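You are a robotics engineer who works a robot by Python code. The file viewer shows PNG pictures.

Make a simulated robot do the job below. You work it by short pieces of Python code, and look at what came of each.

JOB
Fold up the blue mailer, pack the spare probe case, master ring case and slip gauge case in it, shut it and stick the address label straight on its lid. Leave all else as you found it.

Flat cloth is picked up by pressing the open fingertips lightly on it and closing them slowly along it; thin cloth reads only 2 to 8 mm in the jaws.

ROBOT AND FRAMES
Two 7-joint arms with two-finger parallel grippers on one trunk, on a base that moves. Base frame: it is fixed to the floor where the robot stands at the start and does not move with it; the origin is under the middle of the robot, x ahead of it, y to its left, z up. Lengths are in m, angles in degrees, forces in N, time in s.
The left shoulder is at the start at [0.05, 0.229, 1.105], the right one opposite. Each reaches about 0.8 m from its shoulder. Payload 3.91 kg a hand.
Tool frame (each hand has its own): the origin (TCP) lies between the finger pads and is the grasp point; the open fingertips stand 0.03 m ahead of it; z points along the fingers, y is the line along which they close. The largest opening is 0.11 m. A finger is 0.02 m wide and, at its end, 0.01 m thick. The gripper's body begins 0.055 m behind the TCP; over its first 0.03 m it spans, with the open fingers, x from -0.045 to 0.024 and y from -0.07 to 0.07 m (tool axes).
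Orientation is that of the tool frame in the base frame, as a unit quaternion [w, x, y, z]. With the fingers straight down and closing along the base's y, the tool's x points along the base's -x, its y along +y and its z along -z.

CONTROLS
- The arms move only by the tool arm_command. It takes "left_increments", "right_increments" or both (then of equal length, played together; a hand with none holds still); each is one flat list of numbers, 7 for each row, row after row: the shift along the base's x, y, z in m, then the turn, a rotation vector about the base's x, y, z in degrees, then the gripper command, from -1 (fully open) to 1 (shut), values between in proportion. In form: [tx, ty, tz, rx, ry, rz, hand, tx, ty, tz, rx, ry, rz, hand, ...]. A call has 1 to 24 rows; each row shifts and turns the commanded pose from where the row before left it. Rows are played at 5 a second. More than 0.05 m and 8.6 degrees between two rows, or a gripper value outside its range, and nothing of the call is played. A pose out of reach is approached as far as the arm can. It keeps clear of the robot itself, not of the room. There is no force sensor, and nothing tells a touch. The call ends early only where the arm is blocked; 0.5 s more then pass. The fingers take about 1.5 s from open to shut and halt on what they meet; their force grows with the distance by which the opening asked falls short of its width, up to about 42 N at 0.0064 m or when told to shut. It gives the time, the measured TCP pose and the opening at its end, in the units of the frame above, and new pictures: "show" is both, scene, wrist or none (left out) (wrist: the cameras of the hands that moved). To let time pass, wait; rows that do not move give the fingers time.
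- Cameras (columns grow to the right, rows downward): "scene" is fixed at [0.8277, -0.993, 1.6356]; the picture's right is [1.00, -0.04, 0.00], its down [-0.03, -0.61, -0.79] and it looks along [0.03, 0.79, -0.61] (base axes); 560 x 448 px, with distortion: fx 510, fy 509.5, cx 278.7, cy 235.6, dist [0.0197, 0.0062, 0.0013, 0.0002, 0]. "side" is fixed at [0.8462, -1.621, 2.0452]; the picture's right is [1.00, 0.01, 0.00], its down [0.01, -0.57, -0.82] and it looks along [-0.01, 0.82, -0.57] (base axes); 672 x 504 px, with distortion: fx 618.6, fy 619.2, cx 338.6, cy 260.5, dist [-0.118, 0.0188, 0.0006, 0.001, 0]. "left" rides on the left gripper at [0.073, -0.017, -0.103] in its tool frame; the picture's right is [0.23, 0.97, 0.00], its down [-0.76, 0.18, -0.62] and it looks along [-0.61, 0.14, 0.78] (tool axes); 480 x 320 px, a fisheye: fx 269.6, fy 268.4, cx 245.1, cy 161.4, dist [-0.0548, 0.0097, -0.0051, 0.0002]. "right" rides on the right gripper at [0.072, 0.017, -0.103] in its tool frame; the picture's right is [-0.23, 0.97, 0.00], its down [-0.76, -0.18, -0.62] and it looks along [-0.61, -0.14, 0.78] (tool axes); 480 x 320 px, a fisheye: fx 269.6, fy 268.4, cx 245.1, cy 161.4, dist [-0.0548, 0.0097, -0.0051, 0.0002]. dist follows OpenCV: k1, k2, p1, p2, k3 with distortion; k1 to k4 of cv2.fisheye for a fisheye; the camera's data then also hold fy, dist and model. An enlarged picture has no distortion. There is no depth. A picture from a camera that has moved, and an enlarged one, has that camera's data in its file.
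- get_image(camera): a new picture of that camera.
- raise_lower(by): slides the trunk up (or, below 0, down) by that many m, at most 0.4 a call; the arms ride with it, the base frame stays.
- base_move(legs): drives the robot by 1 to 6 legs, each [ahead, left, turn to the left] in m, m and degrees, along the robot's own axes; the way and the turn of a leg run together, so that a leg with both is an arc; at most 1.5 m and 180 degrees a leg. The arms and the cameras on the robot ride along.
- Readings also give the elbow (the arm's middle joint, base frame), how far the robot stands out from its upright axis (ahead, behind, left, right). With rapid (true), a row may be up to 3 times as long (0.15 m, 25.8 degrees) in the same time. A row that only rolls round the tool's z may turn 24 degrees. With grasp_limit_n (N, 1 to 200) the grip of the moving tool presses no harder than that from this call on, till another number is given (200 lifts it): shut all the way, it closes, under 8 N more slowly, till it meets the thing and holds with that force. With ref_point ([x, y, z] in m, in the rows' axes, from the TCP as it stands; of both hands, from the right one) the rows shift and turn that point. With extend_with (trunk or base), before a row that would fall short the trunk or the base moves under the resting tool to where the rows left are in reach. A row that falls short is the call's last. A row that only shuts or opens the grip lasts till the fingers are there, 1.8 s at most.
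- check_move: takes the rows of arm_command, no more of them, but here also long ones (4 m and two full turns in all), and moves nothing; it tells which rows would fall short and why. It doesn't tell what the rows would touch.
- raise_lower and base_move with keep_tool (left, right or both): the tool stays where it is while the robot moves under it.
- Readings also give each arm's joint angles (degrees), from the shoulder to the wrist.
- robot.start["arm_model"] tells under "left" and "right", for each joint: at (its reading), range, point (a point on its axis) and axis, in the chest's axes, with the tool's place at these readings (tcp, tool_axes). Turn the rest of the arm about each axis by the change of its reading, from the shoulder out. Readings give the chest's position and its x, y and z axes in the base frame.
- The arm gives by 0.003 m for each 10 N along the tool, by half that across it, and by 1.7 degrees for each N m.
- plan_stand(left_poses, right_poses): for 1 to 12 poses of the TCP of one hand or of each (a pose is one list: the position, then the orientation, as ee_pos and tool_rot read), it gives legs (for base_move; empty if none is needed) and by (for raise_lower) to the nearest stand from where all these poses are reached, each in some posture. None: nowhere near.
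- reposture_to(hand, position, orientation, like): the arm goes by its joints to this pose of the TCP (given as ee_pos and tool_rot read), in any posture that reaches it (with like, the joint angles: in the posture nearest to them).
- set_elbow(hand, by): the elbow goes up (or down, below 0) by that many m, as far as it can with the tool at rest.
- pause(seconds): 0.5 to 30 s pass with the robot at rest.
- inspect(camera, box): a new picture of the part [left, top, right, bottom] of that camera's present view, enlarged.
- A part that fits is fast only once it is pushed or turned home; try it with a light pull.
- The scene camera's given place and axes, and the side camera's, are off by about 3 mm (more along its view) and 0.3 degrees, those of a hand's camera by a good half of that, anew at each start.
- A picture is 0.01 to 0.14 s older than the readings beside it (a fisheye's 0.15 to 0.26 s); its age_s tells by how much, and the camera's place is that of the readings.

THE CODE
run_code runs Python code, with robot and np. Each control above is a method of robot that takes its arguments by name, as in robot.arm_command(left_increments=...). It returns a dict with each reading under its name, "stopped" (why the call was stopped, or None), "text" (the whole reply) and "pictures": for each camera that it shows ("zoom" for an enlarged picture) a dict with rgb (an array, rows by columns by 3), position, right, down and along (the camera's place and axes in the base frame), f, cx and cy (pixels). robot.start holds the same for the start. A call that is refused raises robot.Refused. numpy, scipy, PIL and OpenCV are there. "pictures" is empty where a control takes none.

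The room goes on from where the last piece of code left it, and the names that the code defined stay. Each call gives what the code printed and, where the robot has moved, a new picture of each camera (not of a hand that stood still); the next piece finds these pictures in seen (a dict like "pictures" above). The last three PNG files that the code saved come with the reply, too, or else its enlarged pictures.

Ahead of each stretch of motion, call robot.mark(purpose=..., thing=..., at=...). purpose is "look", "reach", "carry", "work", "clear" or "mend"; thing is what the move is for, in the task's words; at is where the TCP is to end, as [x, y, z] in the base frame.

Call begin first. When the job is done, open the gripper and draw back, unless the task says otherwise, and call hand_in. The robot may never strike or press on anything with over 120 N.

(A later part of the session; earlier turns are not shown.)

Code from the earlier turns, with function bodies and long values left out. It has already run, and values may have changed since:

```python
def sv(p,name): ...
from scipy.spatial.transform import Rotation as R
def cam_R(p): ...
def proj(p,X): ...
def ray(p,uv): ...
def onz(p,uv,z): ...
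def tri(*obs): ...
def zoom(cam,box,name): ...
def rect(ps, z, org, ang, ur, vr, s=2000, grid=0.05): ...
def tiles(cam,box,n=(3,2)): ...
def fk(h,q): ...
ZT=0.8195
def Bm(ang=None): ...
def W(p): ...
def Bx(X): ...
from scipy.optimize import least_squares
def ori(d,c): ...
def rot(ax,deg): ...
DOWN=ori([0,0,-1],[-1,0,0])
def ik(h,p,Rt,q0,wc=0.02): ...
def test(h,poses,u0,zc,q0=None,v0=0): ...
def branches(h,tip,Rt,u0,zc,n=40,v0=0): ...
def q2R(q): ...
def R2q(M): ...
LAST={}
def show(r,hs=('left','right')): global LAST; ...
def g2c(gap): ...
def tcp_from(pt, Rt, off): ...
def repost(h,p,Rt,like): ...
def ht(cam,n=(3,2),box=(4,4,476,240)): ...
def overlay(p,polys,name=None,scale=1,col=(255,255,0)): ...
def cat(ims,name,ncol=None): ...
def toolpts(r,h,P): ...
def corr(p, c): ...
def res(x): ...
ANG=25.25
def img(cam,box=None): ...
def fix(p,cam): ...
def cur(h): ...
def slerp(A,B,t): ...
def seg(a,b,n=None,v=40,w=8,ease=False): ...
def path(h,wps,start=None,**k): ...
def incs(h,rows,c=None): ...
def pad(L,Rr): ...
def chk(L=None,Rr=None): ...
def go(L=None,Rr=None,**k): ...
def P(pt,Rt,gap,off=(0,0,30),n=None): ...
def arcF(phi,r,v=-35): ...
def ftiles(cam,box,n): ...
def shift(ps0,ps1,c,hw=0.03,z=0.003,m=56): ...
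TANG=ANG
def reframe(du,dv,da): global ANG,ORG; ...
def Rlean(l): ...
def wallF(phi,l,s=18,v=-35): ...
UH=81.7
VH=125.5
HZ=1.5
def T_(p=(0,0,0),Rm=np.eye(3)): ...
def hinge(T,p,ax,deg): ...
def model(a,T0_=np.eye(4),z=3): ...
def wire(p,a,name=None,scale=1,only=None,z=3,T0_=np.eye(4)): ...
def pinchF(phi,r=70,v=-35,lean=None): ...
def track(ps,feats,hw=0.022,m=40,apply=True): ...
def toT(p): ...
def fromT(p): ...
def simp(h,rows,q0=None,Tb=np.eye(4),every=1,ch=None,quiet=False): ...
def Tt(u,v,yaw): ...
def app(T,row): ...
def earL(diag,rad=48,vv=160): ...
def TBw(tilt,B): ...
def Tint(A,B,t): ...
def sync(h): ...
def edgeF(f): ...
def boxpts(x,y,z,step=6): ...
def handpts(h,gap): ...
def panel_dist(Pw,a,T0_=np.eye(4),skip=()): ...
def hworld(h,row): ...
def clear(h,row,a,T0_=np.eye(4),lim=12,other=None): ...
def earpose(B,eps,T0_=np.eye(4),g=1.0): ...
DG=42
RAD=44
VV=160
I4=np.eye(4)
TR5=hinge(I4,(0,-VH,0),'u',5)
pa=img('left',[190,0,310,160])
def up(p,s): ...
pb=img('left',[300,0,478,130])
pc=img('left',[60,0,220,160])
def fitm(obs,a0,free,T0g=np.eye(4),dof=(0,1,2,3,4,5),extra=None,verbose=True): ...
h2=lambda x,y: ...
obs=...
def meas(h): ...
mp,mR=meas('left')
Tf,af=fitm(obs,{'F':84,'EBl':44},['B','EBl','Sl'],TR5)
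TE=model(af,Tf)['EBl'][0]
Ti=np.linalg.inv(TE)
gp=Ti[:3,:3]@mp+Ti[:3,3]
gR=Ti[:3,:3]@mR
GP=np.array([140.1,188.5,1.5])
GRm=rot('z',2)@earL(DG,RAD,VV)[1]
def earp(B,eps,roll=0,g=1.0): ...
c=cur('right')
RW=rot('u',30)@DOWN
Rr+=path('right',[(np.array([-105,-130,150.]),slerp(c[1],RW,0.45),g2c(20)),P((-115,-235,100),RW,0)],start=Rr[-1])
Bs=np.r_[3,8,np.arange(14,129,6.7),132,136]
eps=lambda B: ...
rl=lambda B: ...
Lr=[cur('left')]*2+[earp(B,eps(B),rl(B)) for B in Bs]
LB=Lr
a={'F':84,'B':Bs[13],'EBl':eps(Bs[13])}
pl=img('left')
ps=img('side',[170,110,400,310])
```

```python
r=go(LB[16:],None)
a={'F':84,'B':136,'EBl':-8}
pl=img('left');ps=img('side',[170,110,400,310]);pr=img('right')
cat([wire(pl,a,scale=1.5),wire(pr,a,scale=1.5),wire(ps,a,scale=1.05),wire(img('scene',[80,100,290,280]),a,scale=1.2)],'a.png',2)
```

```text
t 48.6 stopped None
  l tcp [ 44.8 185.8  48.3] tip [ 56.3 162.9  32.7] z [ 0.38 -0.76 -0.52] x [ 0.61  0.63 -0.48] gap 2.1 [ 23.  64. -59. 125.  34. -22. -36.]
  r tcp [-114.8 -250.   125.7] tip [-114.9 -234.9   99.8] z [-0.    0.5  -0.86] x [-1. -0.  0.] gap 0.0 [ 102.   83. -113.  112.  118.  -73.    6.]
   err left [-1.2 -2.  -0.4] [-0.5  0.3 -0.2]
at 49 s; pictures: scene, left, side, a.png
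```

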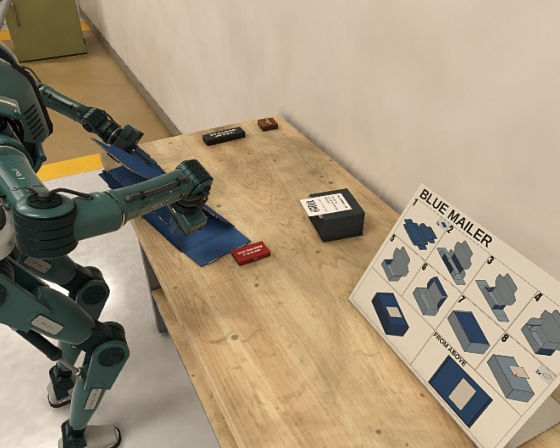

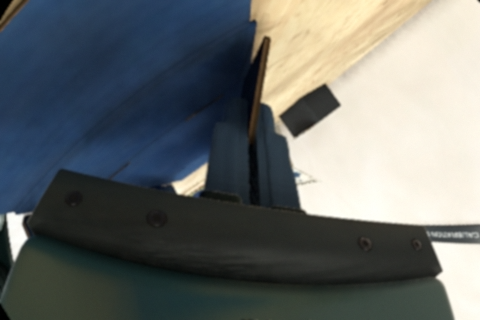

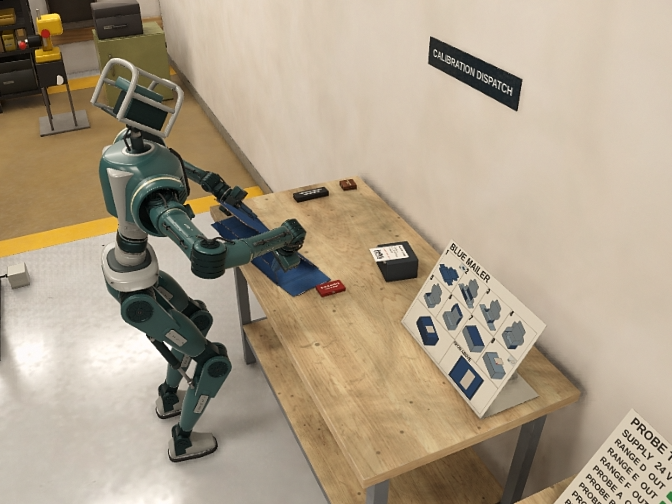

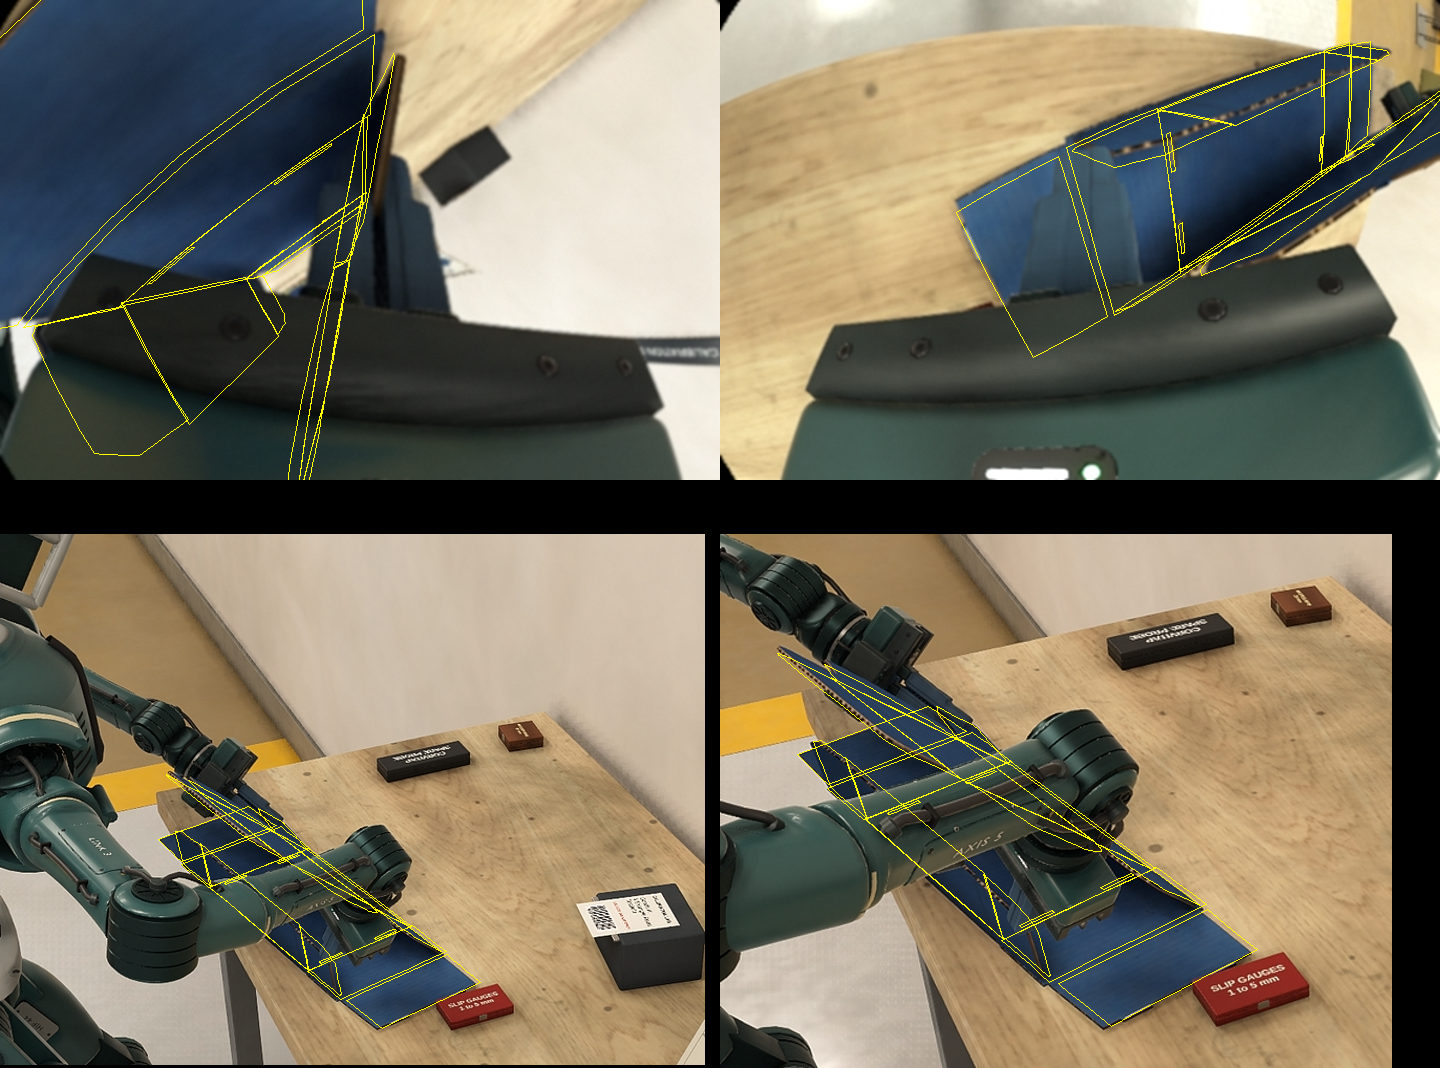

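```python
Lr=[earp(B,eps(B)) for B in(131,124,117,110,103,97,92)]+[earp(89,0,g=g2c(25)),earp(88,0,g=g2c(44))]
robot.mark(purpose='work',thing='back wall of the blue mailer',at=list(W(Lr[-1][0])))
r=go(Lr,None)
a={'F':84,'B':88}
pl=img('left');ps=img('side',[170,110,400,310]);pr=img('right')
cat([wire(pl,a,scale=1.5),wire(pr,a,scale=1.5),wire(ps,a,scale=1.05),wire(img('scene',[80,60,310,280]),a,scale=1.2)],'a.png',2)
```

```text
t 50.9 stopped None
  l tcp [ 82.9 187.3  58.5] tip [ 82.5 164.1  39.4] z [-0.02 -0.77 -0.64] x [-0.03  0.64 -0.77] gap 43.8 [ 46.  60. -67. 107. 104. -42. -50.]
  r tcp [-114.8 -250.1  125.7] tip [-114.9 -235.1   99.8] z [-0.    0.5  -0.86] x [-1. -0.  0.] gap 0.0 [ 102.   83. -113.  112.  118.  -73.    6.]
   err left [-0.8 -1.2 -1.4] [-0.4 -0.3  0.3]
at 51 s; pictures: scene, left, side, a.png
```

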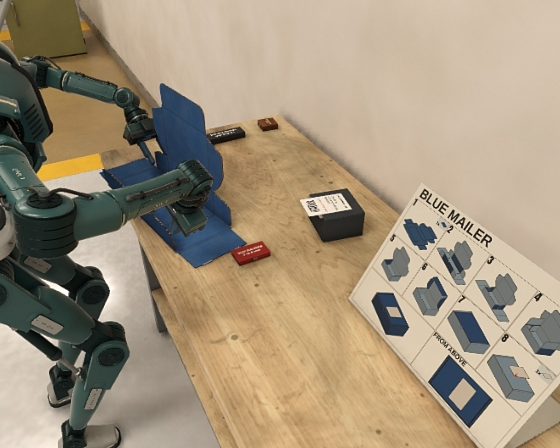

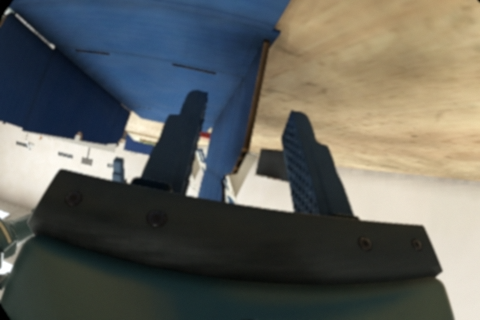

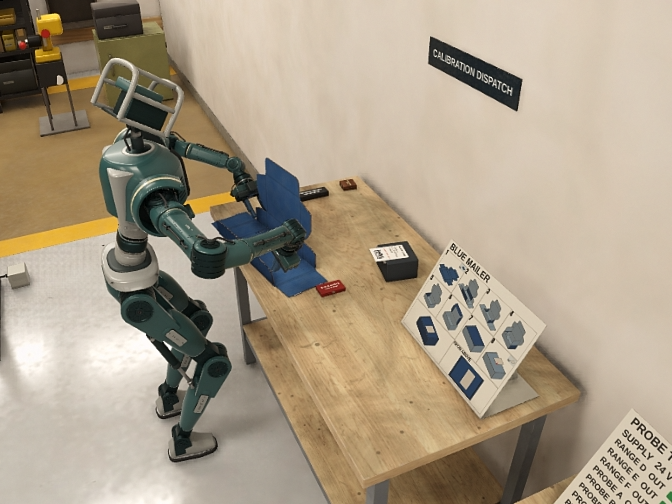

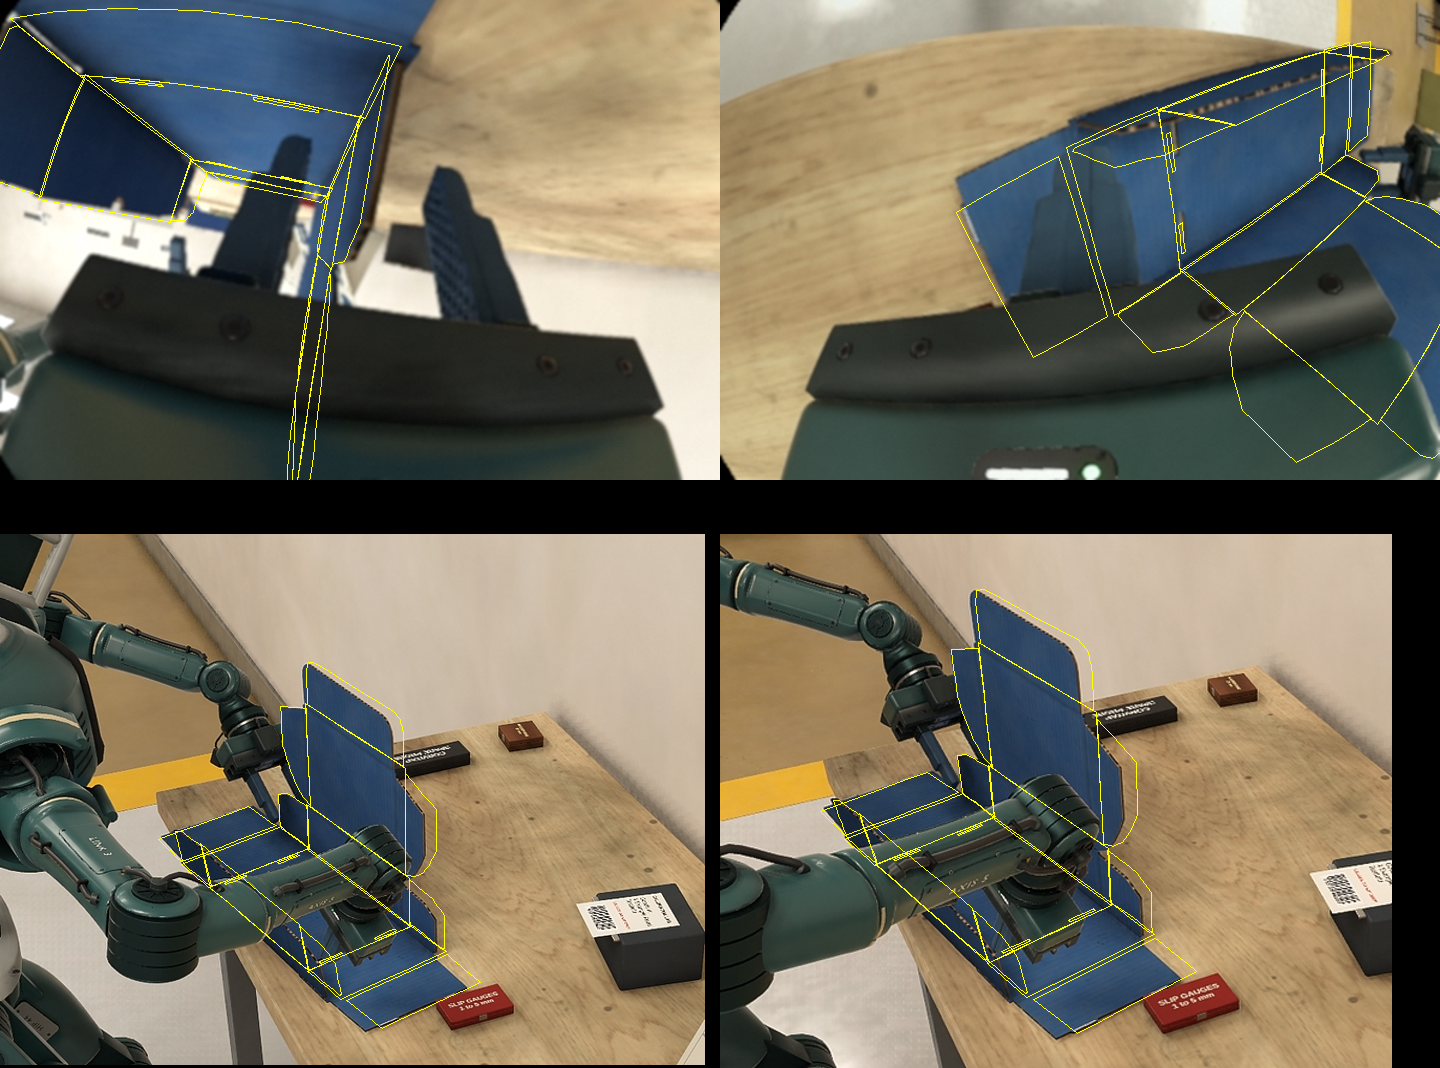

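```python
pa=img('scene',[140,70,250,190]);pb=img('scene',[160,185,260,275]);pc=img('right',[140,20,460,220])
up(pa,2).save('a.png');up(pb,2).save('b.png');up(pc,2).save('c.png')
```

```text
at 51 s; pictures: a.png, b.png, c.png
```

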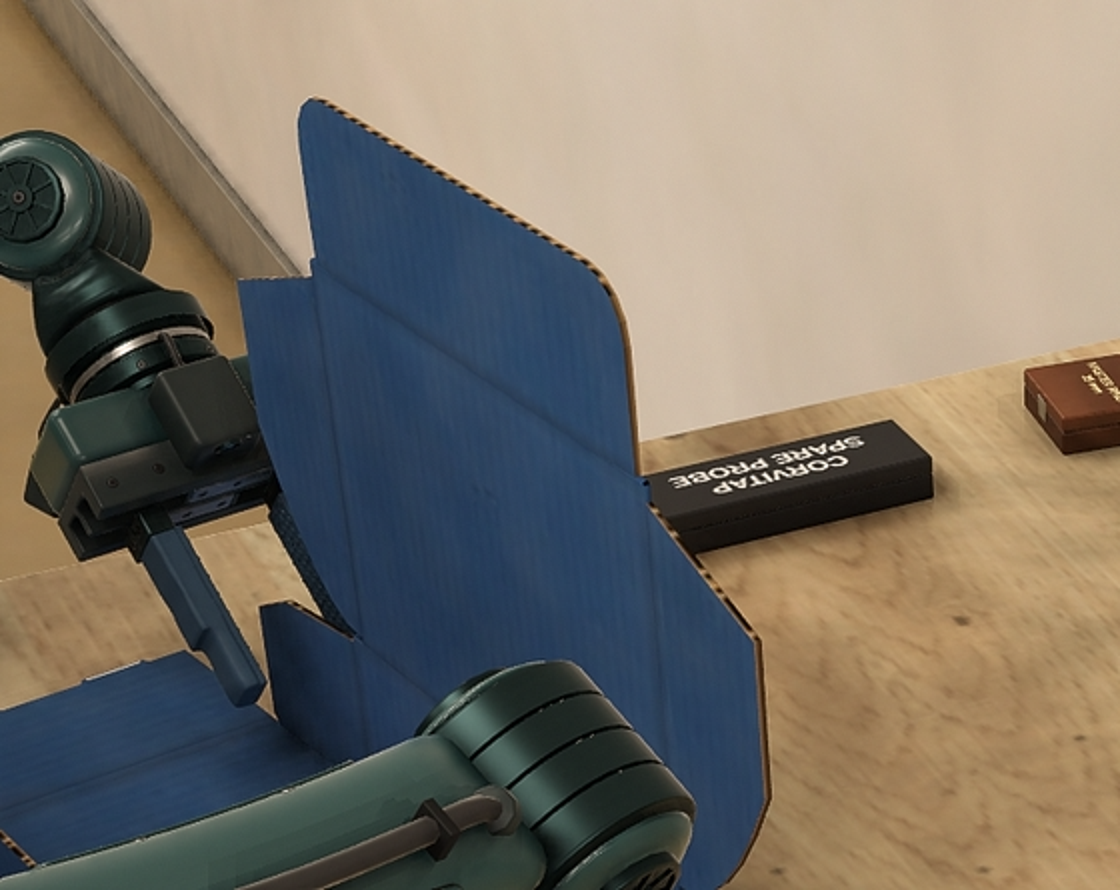

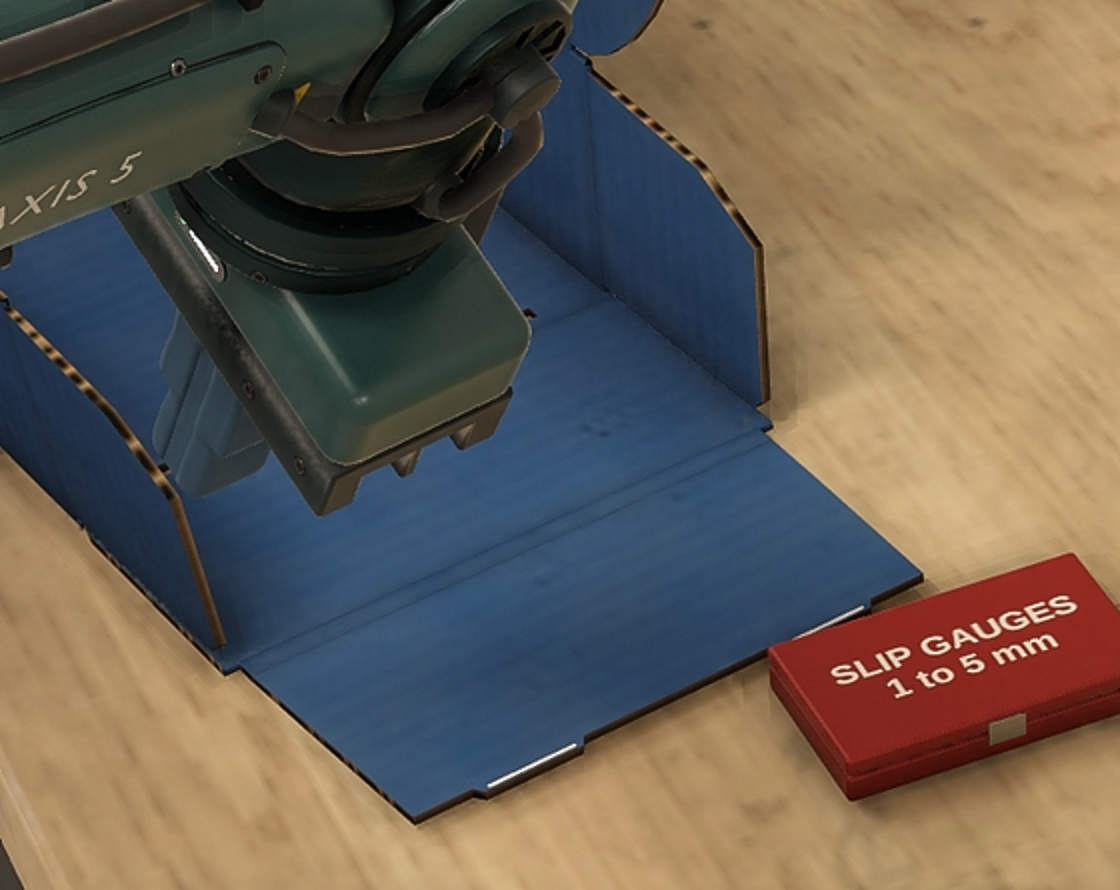

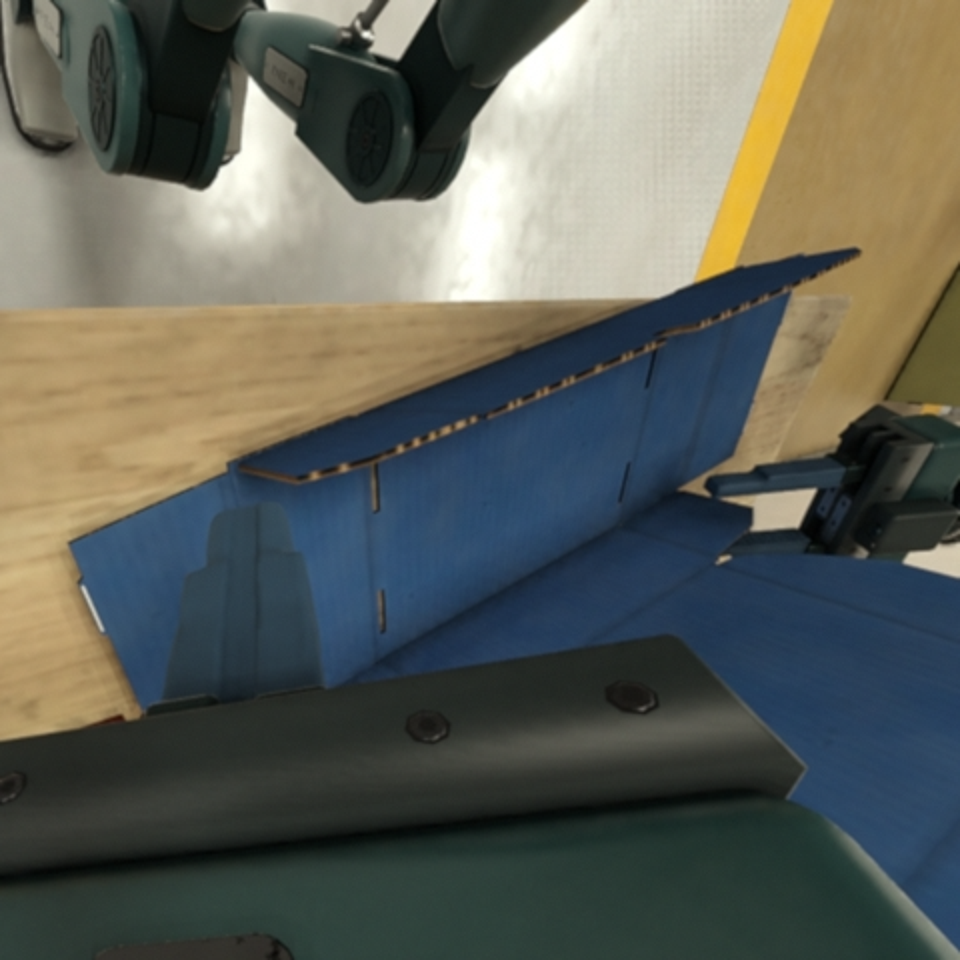

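```python
obs=[(pa,'L',(316,115,3),h2(311,259)),(pa,'L',(316,-115,3),h2(641,483)),(pa,'Dl',(286,181,3),h2(238,280)),(pa,'Dr',(286,-181,3),h2(756,642)),(pa,'EBl',(139,200,3),h2(260,606)),(pa,'Il',(76,282,3),h2(187,650)),
(pb,'Ir',(-76,-282,3),h2(415,817)),(pb,'Ir',(76,-282,3),h2(922,576)),(pb,'Sr',(83,-201.5,3),h2(772,425)),(pb,'Sr',(-83,-201.5,3),h2(224,667)),(pb,'EBr',(139,-200,3),h2(757,247)),(pb,'EFr',(-139,-200,1.5),h2(177,500)),
(pc,'Ir',(-76,-282,3),h2(69,543)),(pc,'EFr',(-139,-200,1.5),h2(300,481)),(pc,'EFl',(-139,200,1.5),h2(858,251)),(pc,'base',(26.5,-119.5,3),h2(380,590)),(pc,'base',(60,-119.5,3),h2(383,632)),(pc,'base',(26.5,119.5,3),h2(628,463)),(pc,'base',(60,119.5,3),h2(621,501))]
Tf,af=fitm(obs,{'F':84,'B':88},['F','B','L','EBl'],dof=(0,1,5))
def applyT(T): reframe(T[0,3],T[1,3],np.degrees(np.arctan2(T[1,0],T[0,0])))
applyT(Tf);ST=dict(af)
print(toT((0,0,0)),ANG-TANG,toT(Bx(list(LAST['robot x, y, heading'][:2])+[0])))
print([np.round(toT(Bx(onz(pb,h2(*uv),ZT+z)))) for uv,z in[((768,648),17),((1072,552),17),((848,768),17),((852,800),0)]])
```

```text
pos [-5.8  4.   0. ] rot [ 0.    0.   -2.85] {'F': 83.7, 'B': 87.5, 'L': 2.8, 'EBl': 3.8} res [1.4 1.3 0.3 0.9 0.7 1.  0.3 0.5 2.2 1.  1.2 1.6 0.4 0.5 4.2 0.3 0.3 1.5
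 3.5]
[-61.15300445 -47.16118303   0.        ] 10.887667077623206 [-456.26067777    5.72361945 -819.5       ]
[array([ -7357., -19647.,  17000.]), array([ -9055., -19639.,  17000.]), array([ -7337., -18621.,  17000.]), array([  16., -378.,    0.])]
at 51 s; pictures: none, as the robot has not moved
```

```python
M0=model({},z=1.5)
def touch(h,Rt,gap,a,pan,anchor,pt=(0,0,30),side=-1,T0_=np.eye(4),parts=('f+','f-'),extra=0):
    T=model(a,T0_)[pan][0];p=(T@np.r_[anchor,1.5,1])[:3]-Rt@np.array(pt,float);n=T[:3,2]*side
    Hp=handpts(h,gap);Pw=np.concatenate([Hp[k] for k in parts])@Rt.T+p
    q=(Pw-T[:3,3])@T[:3,:3];poly=M0[pan][1][:,:2];A=poly[:-1];Bv=poly[1:]-A;rel=q[:,None,:2]-A
    cr=Bv[:,0]*rel[...,1]-Bv[:,1]*rel[...,0];ins=(cr>=0).all(1)|(cr<=0).all(1)
    d=((q[ins,2]-1.5)*side).min()
    return (p+n*(1.5-d+extra),Rt,g2c(gap))
def holdF(h,F,v=55,lean=20,g=1.0,back=0,rad=40):
    s=1 if h=='left' else -1;l=np.radians(lean);d=np.array([np.cos(l),-s*np.sin(l),0])
    return app(model({'F':F})['F'][0],(np.array([-UH-rad,s*v,HZ])-(30+back)*d,ori(d,[0,s,0]),g))
c=cur('left')
Lr=path('left',[(c[0]-c[1][:,2]*45+[0,0,10],c[1],g2c(44),2)])
ab=holdF('left',84,g=g2c(36),back=55)
Lr+=path('left',[(np.array([-10,150,140.]),slerp(c[1],ab[1],0.55),g2c(40)),ab,holdF('left',84,g=g2c(30),back=20)+(1,),holdF('left',84,g=g2c(16))+(1,),holdF('left',84)+(1,)],start=Lr[-1])
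n0=len(Lr)
Tb=Tt(-55,15,0)
for t in(0.06,0.2,0.4,0.62,0.82,0.95,1): Lr.append(app(Tint(I4,Tb,t),holdF('left',84+4.5*t)))
ST2=dict(ST,F=88.5)
RE=rot('u',25)@DOWN
def earF(h,e,a,Rt,rho=50,z=34,extra=0):
    s=1 if h=='left' else -1;k='EF'+h[0]
    return touch(h,Rt,0,dict(a,**{k:e}),k,(-UH-z,s*(122.5+rho)),extra=extra)
st=app(Tb,earF('right',0,ST2,RE,extra=14))
Rr=[cur('right')]*(len(Lr)-6)+path('right',[(st[0]+[-14,-14,55],st[1],1.0,4),st+(3,)])
for i in range(0,n0,2): print(i,clear('left',Lr[i],ST))
print(len(Lr),len(Rr));rc=chk(Lr,Rr)
if 'every row' in rc['text']:
    robot.mark(purpose='reach',thing='front wall and right front ear of the blue mailer',at=list(W(Lr[-1][0])))
    r=go(Lr,Rr);applyT(Tb);ST=ST2
    def look(a,name='a.png',T0_=np.eye(4),sb=(70,60,300,280),db=(170,110,400,310)):
        cat([wire(img('left'),a,scale=1.5,T0_=T0_),wire(img('right'),a,scale=1.5,T0_=T0_),wire(img('side',db),a,scale=1.05,T0_=T0_),wire(img('scene',sb),a,scale=1.25,T0_=T0_)],name,2)
    look(ST)
```

```text
0 []
2 []
4 ['body-Dl 5']
6 []
8 []
10 ['f+-F 7', 'f--F 6']
19 20
check 20 rows: every row is in reach
t 56.0 stopped None
  l tcp [-51.8 139.4  68.5] tip [-52.8 129.1  40.3] z [-0.03 -0.34 -0.94] x [ 0.18  0.92 -0.34] gap 2.5 [ 63.  46. -86. 130.  67. -70.  -7.]
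  r tcp [-124.5 -100.6   62.2] tip [-122.2  -88.1   35. ] z [ 0.08  0.42 -0.91] x [-0.98  0.19  0.  ] gap 0.0 [  93.   67. -123.  135.   80.  -45.   65.]
   err left [ 0.1 -0.4 -1.2] [-0.  -0.4  0.2]
   err right [-0.3  0.7  0.2] [ 0.2  0.2 -0.1]
at 56 s; pictures: scene, right, left, side, a.png
```

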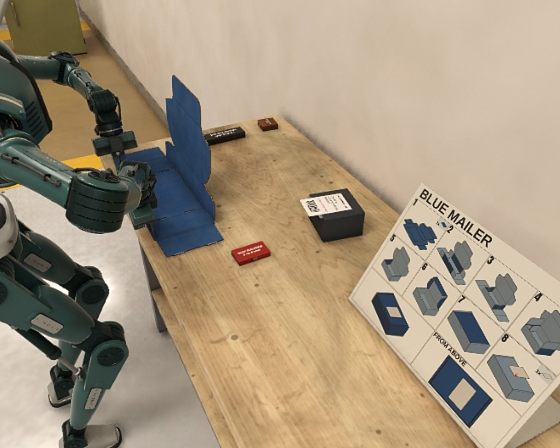

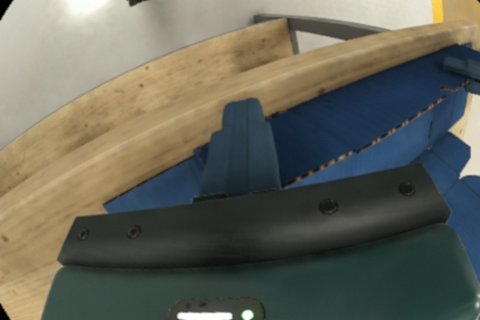

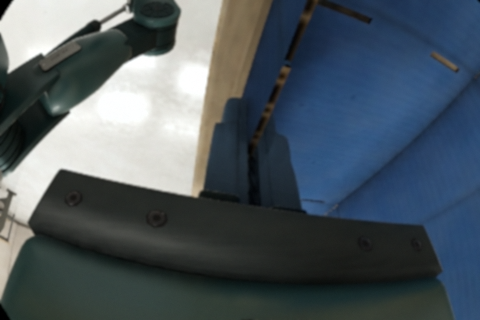

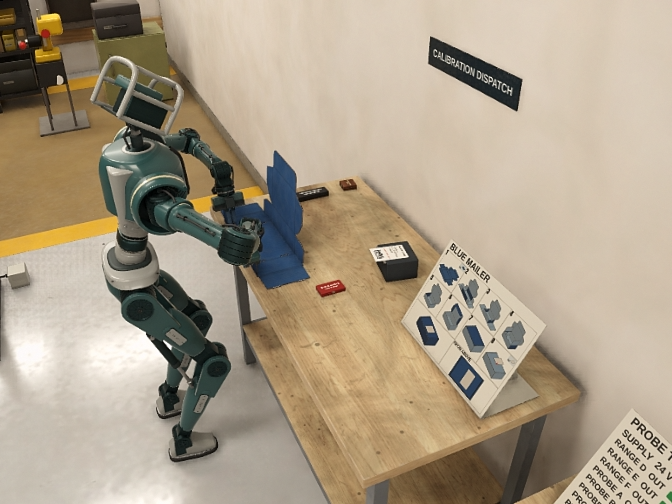

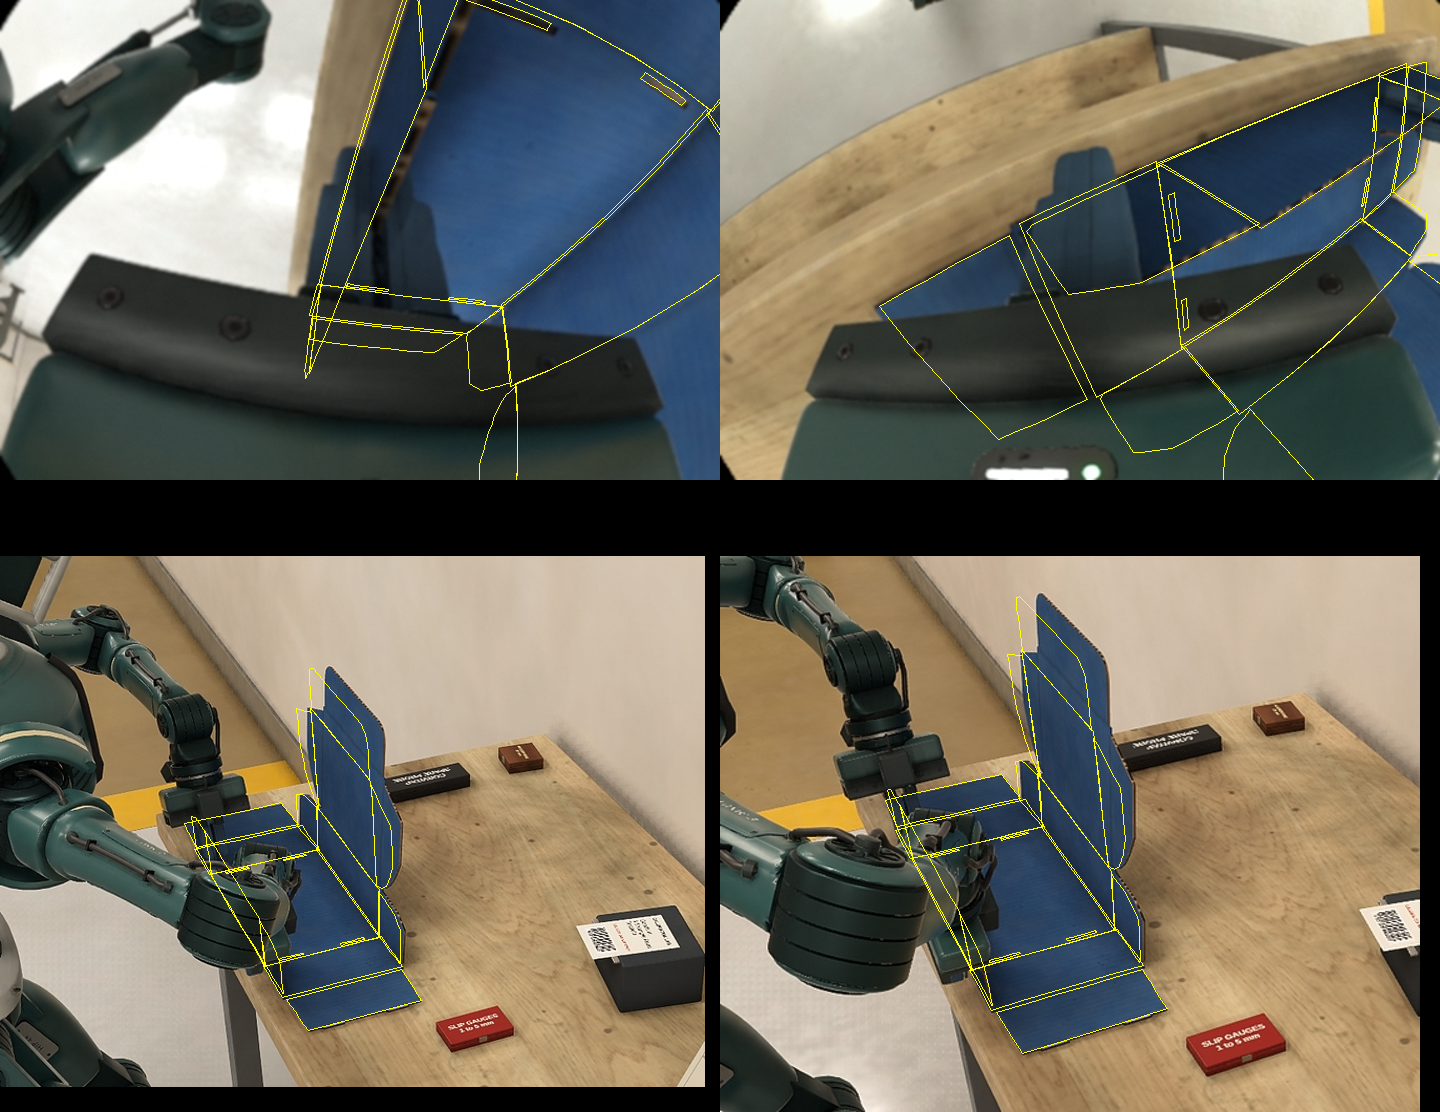

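```python
ps=img('scene',[150,60,240,250])
cat([wire(ps,dict(ST,B=b,L=l),scale=1.8,only=['B','L','T','Dr','Dl','EBr','EBl']) for b,l in[(83,2)]],'a.png')
ST.update(B=83,L=2)
es=[0,12,28,44,60,76,92,106,118,127,132]
EF=[earF('right',e,ST,RE) for e in es]
for e,row in zip(es,EF): print(e,np.round(row[0]+30*row[1][:,2]),clear('right',row,dict(ST,EFr=e),other=cur('left')))
def earB(h,e,a,Rt,rho=50,z=32,extra=0):
    s=1 if h=='left' else -1;k='EB'+h[0]
    return touch(h,Rt,0,dict(a,**{k:e}),k,(UH+z,s*(122.5+rho)),extra=extra)
def REB(h,e):
    s=1 if h=='left' else -1
    return rot('u',-s*np.interp(e,[0,45,90,135],[48,44,32,24]))@rot('v',-np.interp(e,[0,30,90,135],[-3,0,10,14]))@DOWN
for e in es+[136]:
    row=earB('right',e,ST,REB('right',e));print(e,np.round(row[0]+30*row[1][:,2]),clear('right',row,dict(ST,EFr=87,EBr=e),other=cur('left')))
```

```text
0 [ -95. -172.   35.] ['f+-EFr 0', 'f--EFr 0', 'hands 187']
12 [ -85. -174.   35.] ['f+-EFr 0', 'f--EFr 2', 'hands 188']
28 [ -72. -174.   36.] ['f+-EFr 0', 'f--EFr 5', 'hands 188']
44 [ -59. -169.   36.] ['f+-EFr 0', 'f--EFr 7', 'hands 183']
60 [ -47. -160.   36.] ['f+-EFr 0', 'f--EFr 9', 'hands 174']
76 [ -37. -147.   37.] ['f+-EFr 0', 'f--EFr 10', 'hands 161']
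92 [ -32. -132.   37.] ['f+-EFr 0', 'f--EFr 10', 'hands 146']
106 [ -31. -121.   37.] ['f+-EFr 0', 'f--EFr 10', 'hands 136']
118 [ -32. -112.   37.] ['f+-EFr 0', 'f--EFr 9', 'hands 126']
127 [ -34. -104.   37.] ['f+-EFr 0', 'f--EFr 8', 'hands 119']
132 [ -36. -100.   37.] ['f+-EFr 0', 'f--EFr 8', 'hands 115']
0 [  99. -172.   32.] ['f+-EBr 0', 'f--EBr 1', 'body-Dr 9', 'hands 265']
12 [  88. -174.   33.] ['f+-EBr 0', 'f--EBr 3', 'body-Dr 8', 'hands 260']
28 [  75. -173.   35.] ['f+-EBr 0', 'f--EBr 5', 'body-Dr 4', 'hands 251']
44 [  61. -168.   36.] ['f+-EBr 0', 'f--EBr 6', 'hands 238']
60 [  50. -160.   38.] ['f+-EBr 0', 'f--EBr 8', 'hands 216']
76 [  40. -147.   39.] ['f+-EBr 0', 'f--EBr 9', 'hands 191']
92 [  36. -131.   39.] ['f+-EBr 0', 'f--EBr 10', 'hands 166']
106 [  35. -120.   40.] ['f+-EBr 0', 'f--EBr 9', 'hands 149']
118 [  36. -110.   39.] ['f+-EBr 0', 'f--EBr 9', 'hands 136']
127 [  38. -103.   39.] ['f+-EBr 0', 'f--EBr 8', 'hands 127']
132 [ 40. -99.  39.] ['f+-EBr 0', 'f--EBr 7', 'hands 123']
136 [ 41. -96.  39.] ['f+-EBr 0', 'f--EBr 7', 'hands 120']
at 56 s; pictures: a.png
```

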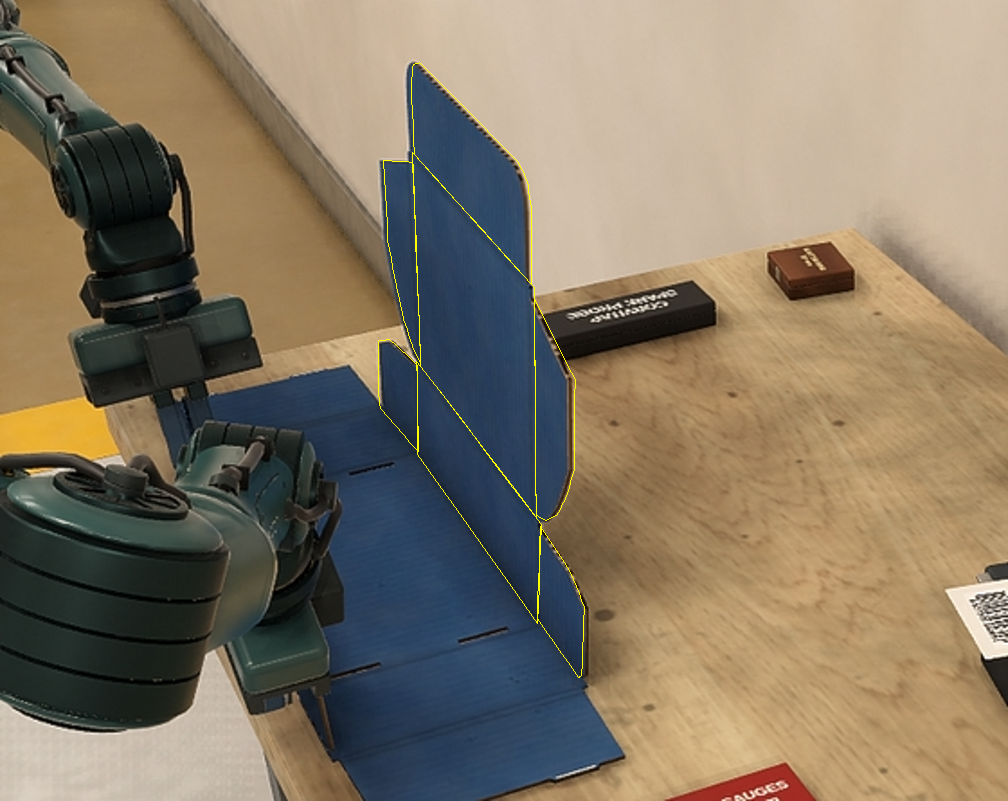

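```python
Rr=list(EF)
b0=earB('right',0,ST,REB('right',0),rho=52,extra=10)
Rr+=path('right',[P((-30,-128,37),RE,0,n=2),P((-5,-180,38),rot('u',33)@DOWN,0),P((50,-222,36),rot('u',42)@DOWN,0),P((100,-226,33),REB('right',0),0),P((116,-205,32),REB('right',0),0),b0],start=Rr[-1])
for row in Rr[len(EF):]: print(np.round(row[0]+30*row[1][:,2]),clear('right',row,dict(ST,EFr=87)))
rc=chk(None,Rr)
if 'every row' in rc['text']:
    robot.mark(purpose='work',thing='right front ear of the blue mailer',at=list(W(EF[-1][0])))
    r=go(None,Rr[:len(EF)])
    robot.mark(purpose='reach',thing='right back ear of the blue mailer',at=list(W(b0[0])))
    r=go(None,Rr[len(EF):])
    ST['EFr']=87;look(ST)
```

```text
[ -33. -114.   37.] ['f+-EFr 0', 'f--EFr 0']
[ -30. -128.   37.] ['f+-EFr 0', 'f--EFr 2']
[ -18. -154.   37.] []
[  -5. -180.   38.] []
[  22. -201.   37.] []
[  50. -222.   36.] []
[  75. -224.   34.] []
[ 100. -226.   33.] []
[ 116. -205.   32.] []
[ 109. -174.   30.] ['f+-EBr 10', 'f--EBr 11', 'body-Dr 12']
check 21 rows: every row is in reach
t 58.5 stopped None
  l tcp [-83.5  65.2  68.5] tip [-82.5  54.9  40.3] z [ 0.03 -0.34 -0.94] x [ 0.01  0.94 -0.34] gap 2.5 [ 64.  46. -85. 131.  68. -71.  -6.]
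  r tcp [ -36.7 -112.    64.7] tip [-36.7 -99.3  37.5] z [-0.    0.42 -0.91] x [-1.  0.  0.] gap 0.0 [  93.   47. -116.  121.   88.  -45.   70.]
   err right [-1.1  0.7  0.8] [ 0.1  0.1 -0.1]
t 61.6 stopped None
  l tcp [-84.   64.7  68.5] tip [-83.1  54.5  40.3] z [ 0.03 -0.34 -0.94] x [ 0.01  0.94 -0.34] gap 2.5 [ 65.  46. -84. 131.  69. -72.  -6.]
  r tcp [ 110.2 -195.6   51. ] tip [ 108.6 -173.3   31. ] z [-0.05  0.74 -0.67] x [-1.   -0.04  0.04] gap 0.0 [  78.   47. -102.   75.  140.  -57.    2.]
   err right [-0.4  1.2  0.6] [ 0.1  0.2 -0. ]
at 62 s; pictures: scene, right, side, a.png
```

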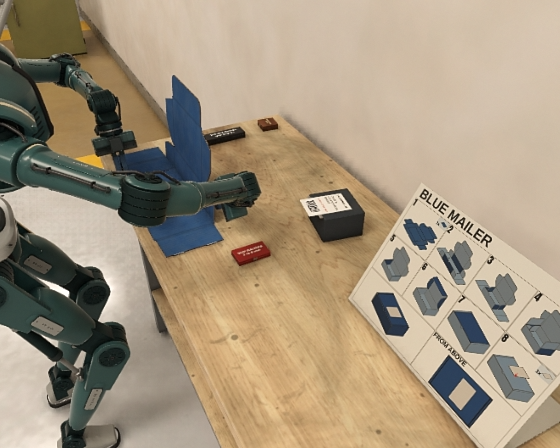

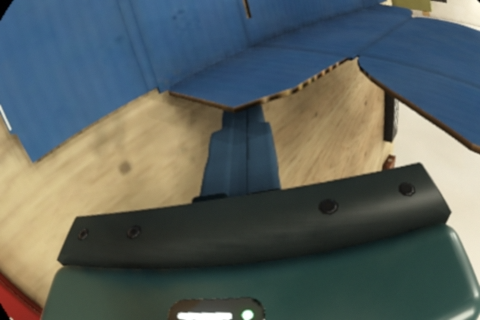

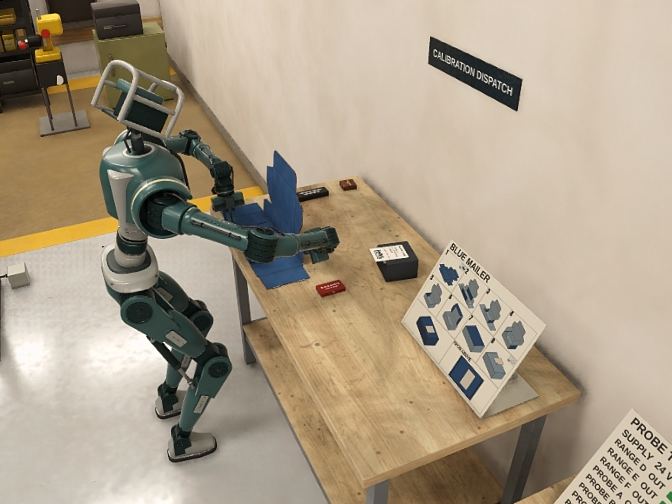

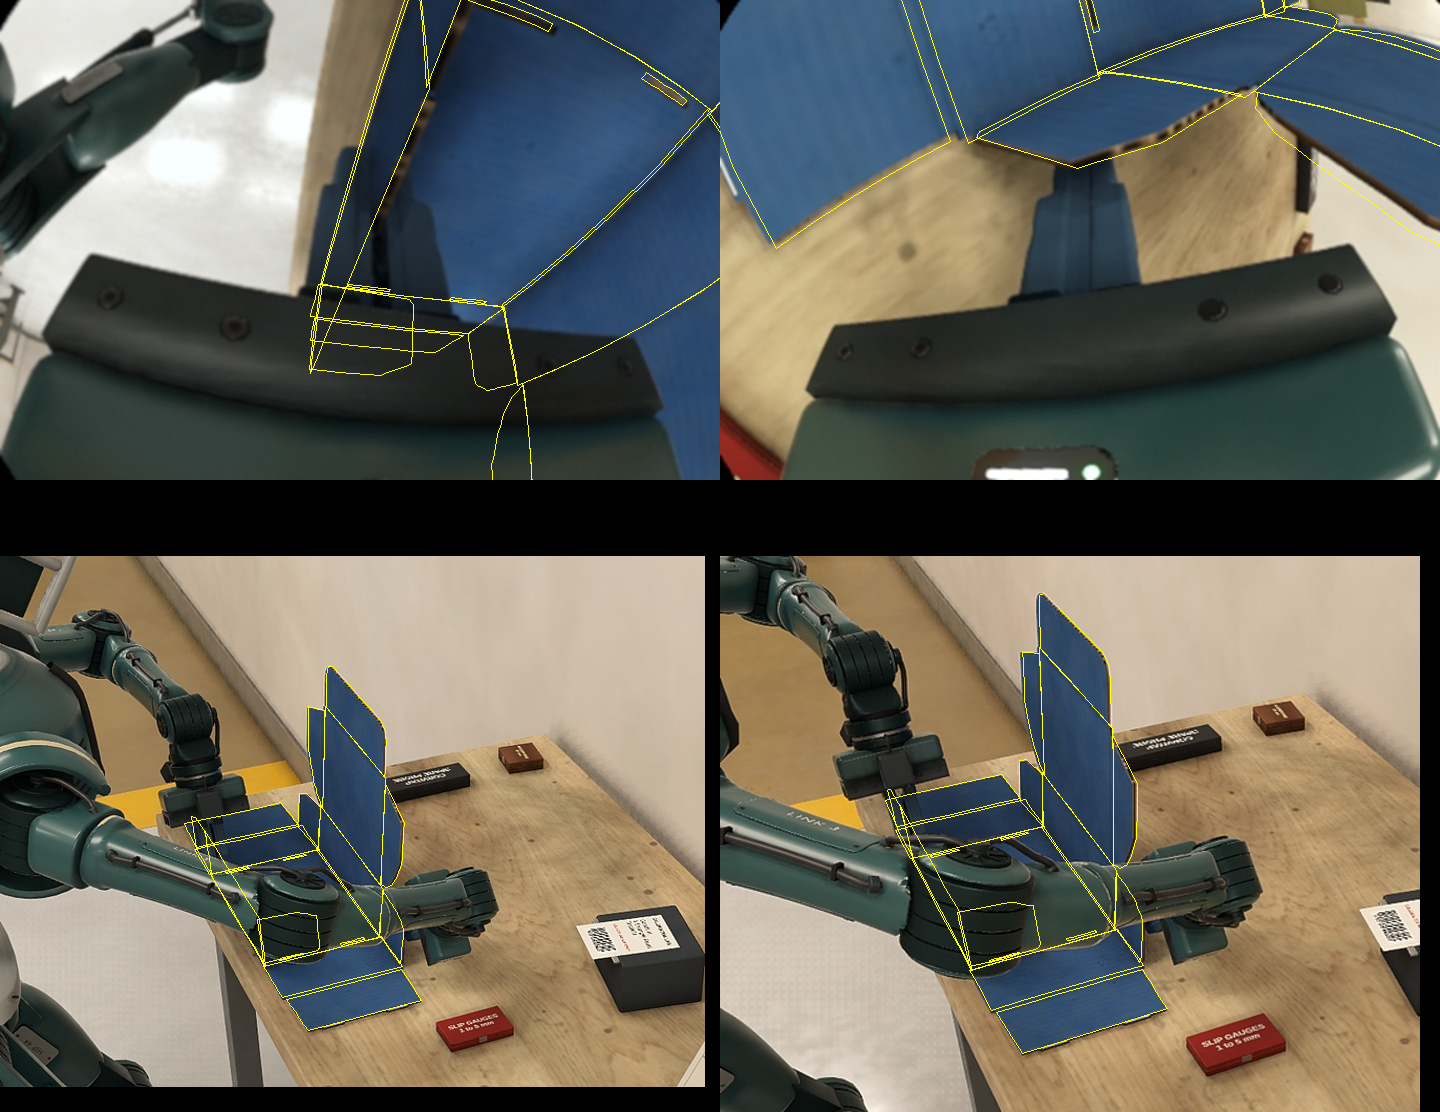

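```python
pr=img('right',[100,0,380,20]);wire(pr,ST,'a.png',scale=2)
```

```text
at 62 s; pictures: a.png
```

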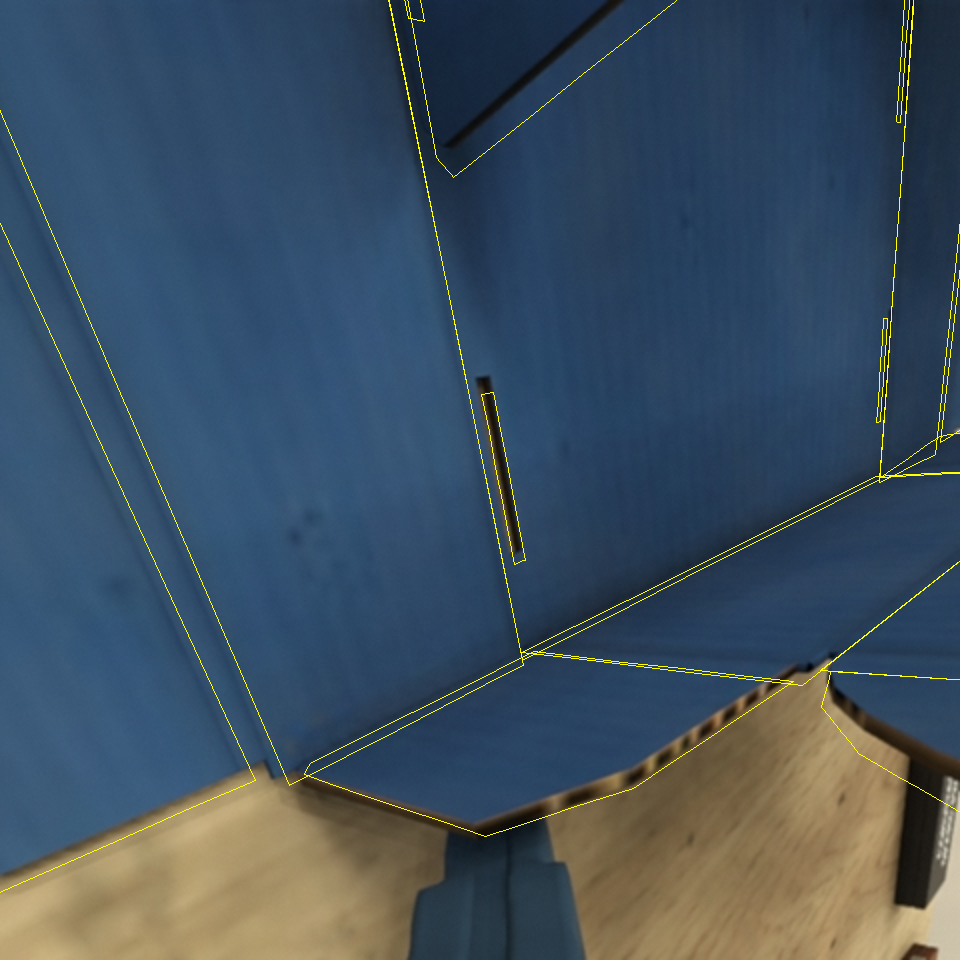

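```python
reframe(-1.2,0,0)
EB=[earB('right',e,dict(ST,B=float(np.interp(e,[0,40,90,134],[83,90,86,80]))),REB('right',e)) for e in[0,12,28,44,60,76,92,106,118,128,134]]
def RS(h,l): return rot('u',l if h=='right' else -l)@DOWN
out=path('right',[P((34,-128,40),RS('right',28),0,n=2),P((20,-200,40),RS('right',36),0),P((5,-285,36),RS('right',45),0),P((0,-305,24),RS('right',45),0),P((0,-305,11),RS('right',45),0)],start=EB[-1])
def side(h,S_,I_,rho,l,gap=0,u=0,extra=0):
    s=1 if h=='left' else -1;k=h[0]
    return touch(h,RS(h,l),gap,dict(ST,**{'S'+k:S_,'I'+k:I_}),'I'+k,(u,s*(208+rho)),pt=(0,-s*gap/2,30),parts=('f-',) if h=='left' else('f+',),extra=extra)
SCH=[(12,8,66,45),(20,16,62,45),(30,25,58,45),(42,33,55,43),(55,37,52,40),(68,39,49,35),(80,40,47,30),(90,42,46,25)]
for sc in SCH:
    row=side('right',*sc);print(sc,np.round(row[0]+30*row[1][:,2]),clear('right',row,dict(ST,EBr=87,Sr=sc[0],Ir=sc[1]),other=cur('left')))
rc=chk(None,EB+out+[side('right',*sc) for sc in SCH])
if 'every row' in rc['text']:
    robot.mark(purpose='work',thing='right back ear of the blue mailer',at=list(W(EB[-1][0])))
    r=go(None,EB)
    robot.mark(purpose='reach',thing='right side wall of the blue mailer',at=list(W(out[-1][0])))
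    r=go(None,out)
    ST['EBr']=87;look(ST)
```

```text
(12, 8, 66, 45) [   0. -273.   27.] ['f+-Ir 0', 'f--Ir 11', 'hands 317']
(20, 16, 62, 45) [   0. -260.   56.] ['f+-Ir 0', 'f--Ir 11', 'hands 305']
(30, 25, 58, 45) [   0. -239.   85.] ['f+-Ir 0', 'f--Ir 11', 'hands 280']
(42, 33, 55, 43) [   0. -210.  108.] ['f+-Ir 0', 'f--Ir 10', 'hands 249']
(55, 37, 52, 40) [   0. -178.  122.] ['f+-Ir 0', 'f--Ir 9', 'hands 217']
(68, 39, 49, 35) [   0. -147.  128.] ['f+-Ir 0', 'f--Ir 7', 'hands 186']
(80, 40, 47, 30) [   0. -120.  127.] ['f+-Ir 0', 'f--Ir 6', 'hands 159']
(90, 42, 46, 25) [  0. -96. 121.] ['f+-Ir 0', 'f--Ir 4', 'hands 137']
check 28 rows: every row is in reach
t 64.2 stopped None
  l tcp [-82.1  64.9  69. ] tip [-81.1  54.8  40.7] z [ 0.03 -0.33 -0.94] x [-0.    0.94 -0.33] gap 2.5 [ 64.  46. -85. 130.  67. -72.  -6.]
  r tcp [  33.4 -109.9   68.9] tip [ 40.7 -97.9  42.4] z [ 0.24  0.4  -0.88] x [-0.97  0.1  -0.22] gap 0.0 [  97.   42. -121.  115.   72.  -38.   83.]
   err right [-2.1 -0.7  1.5] [ 0.3 -0.  -0.1]
t 66.4 stopped None
  l tcp [-83.5  64.4  70. ] tip [-82.6  54.4  41.8] z [ 0.03 -0.34 -0.94] x [ 0.01  0.94 -0.34] gap 2.5 [ 64.  46. -85. 130.  67. -71.  -6.]
  r tcp [  -1.7 -326.2   33.4] tip [  -1.6 -305.    12.2] z [ 0.    0.71 -0.71] x [-1.  0. -0.] gap 0.0 [  75.   74. -106.   93.  138.  -55.  -10.]
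   err right [-1.7  0.   1.2] [ 0.  -0.1 -0.2]
at 66 s; pictures: scene, right, side, a.png
```

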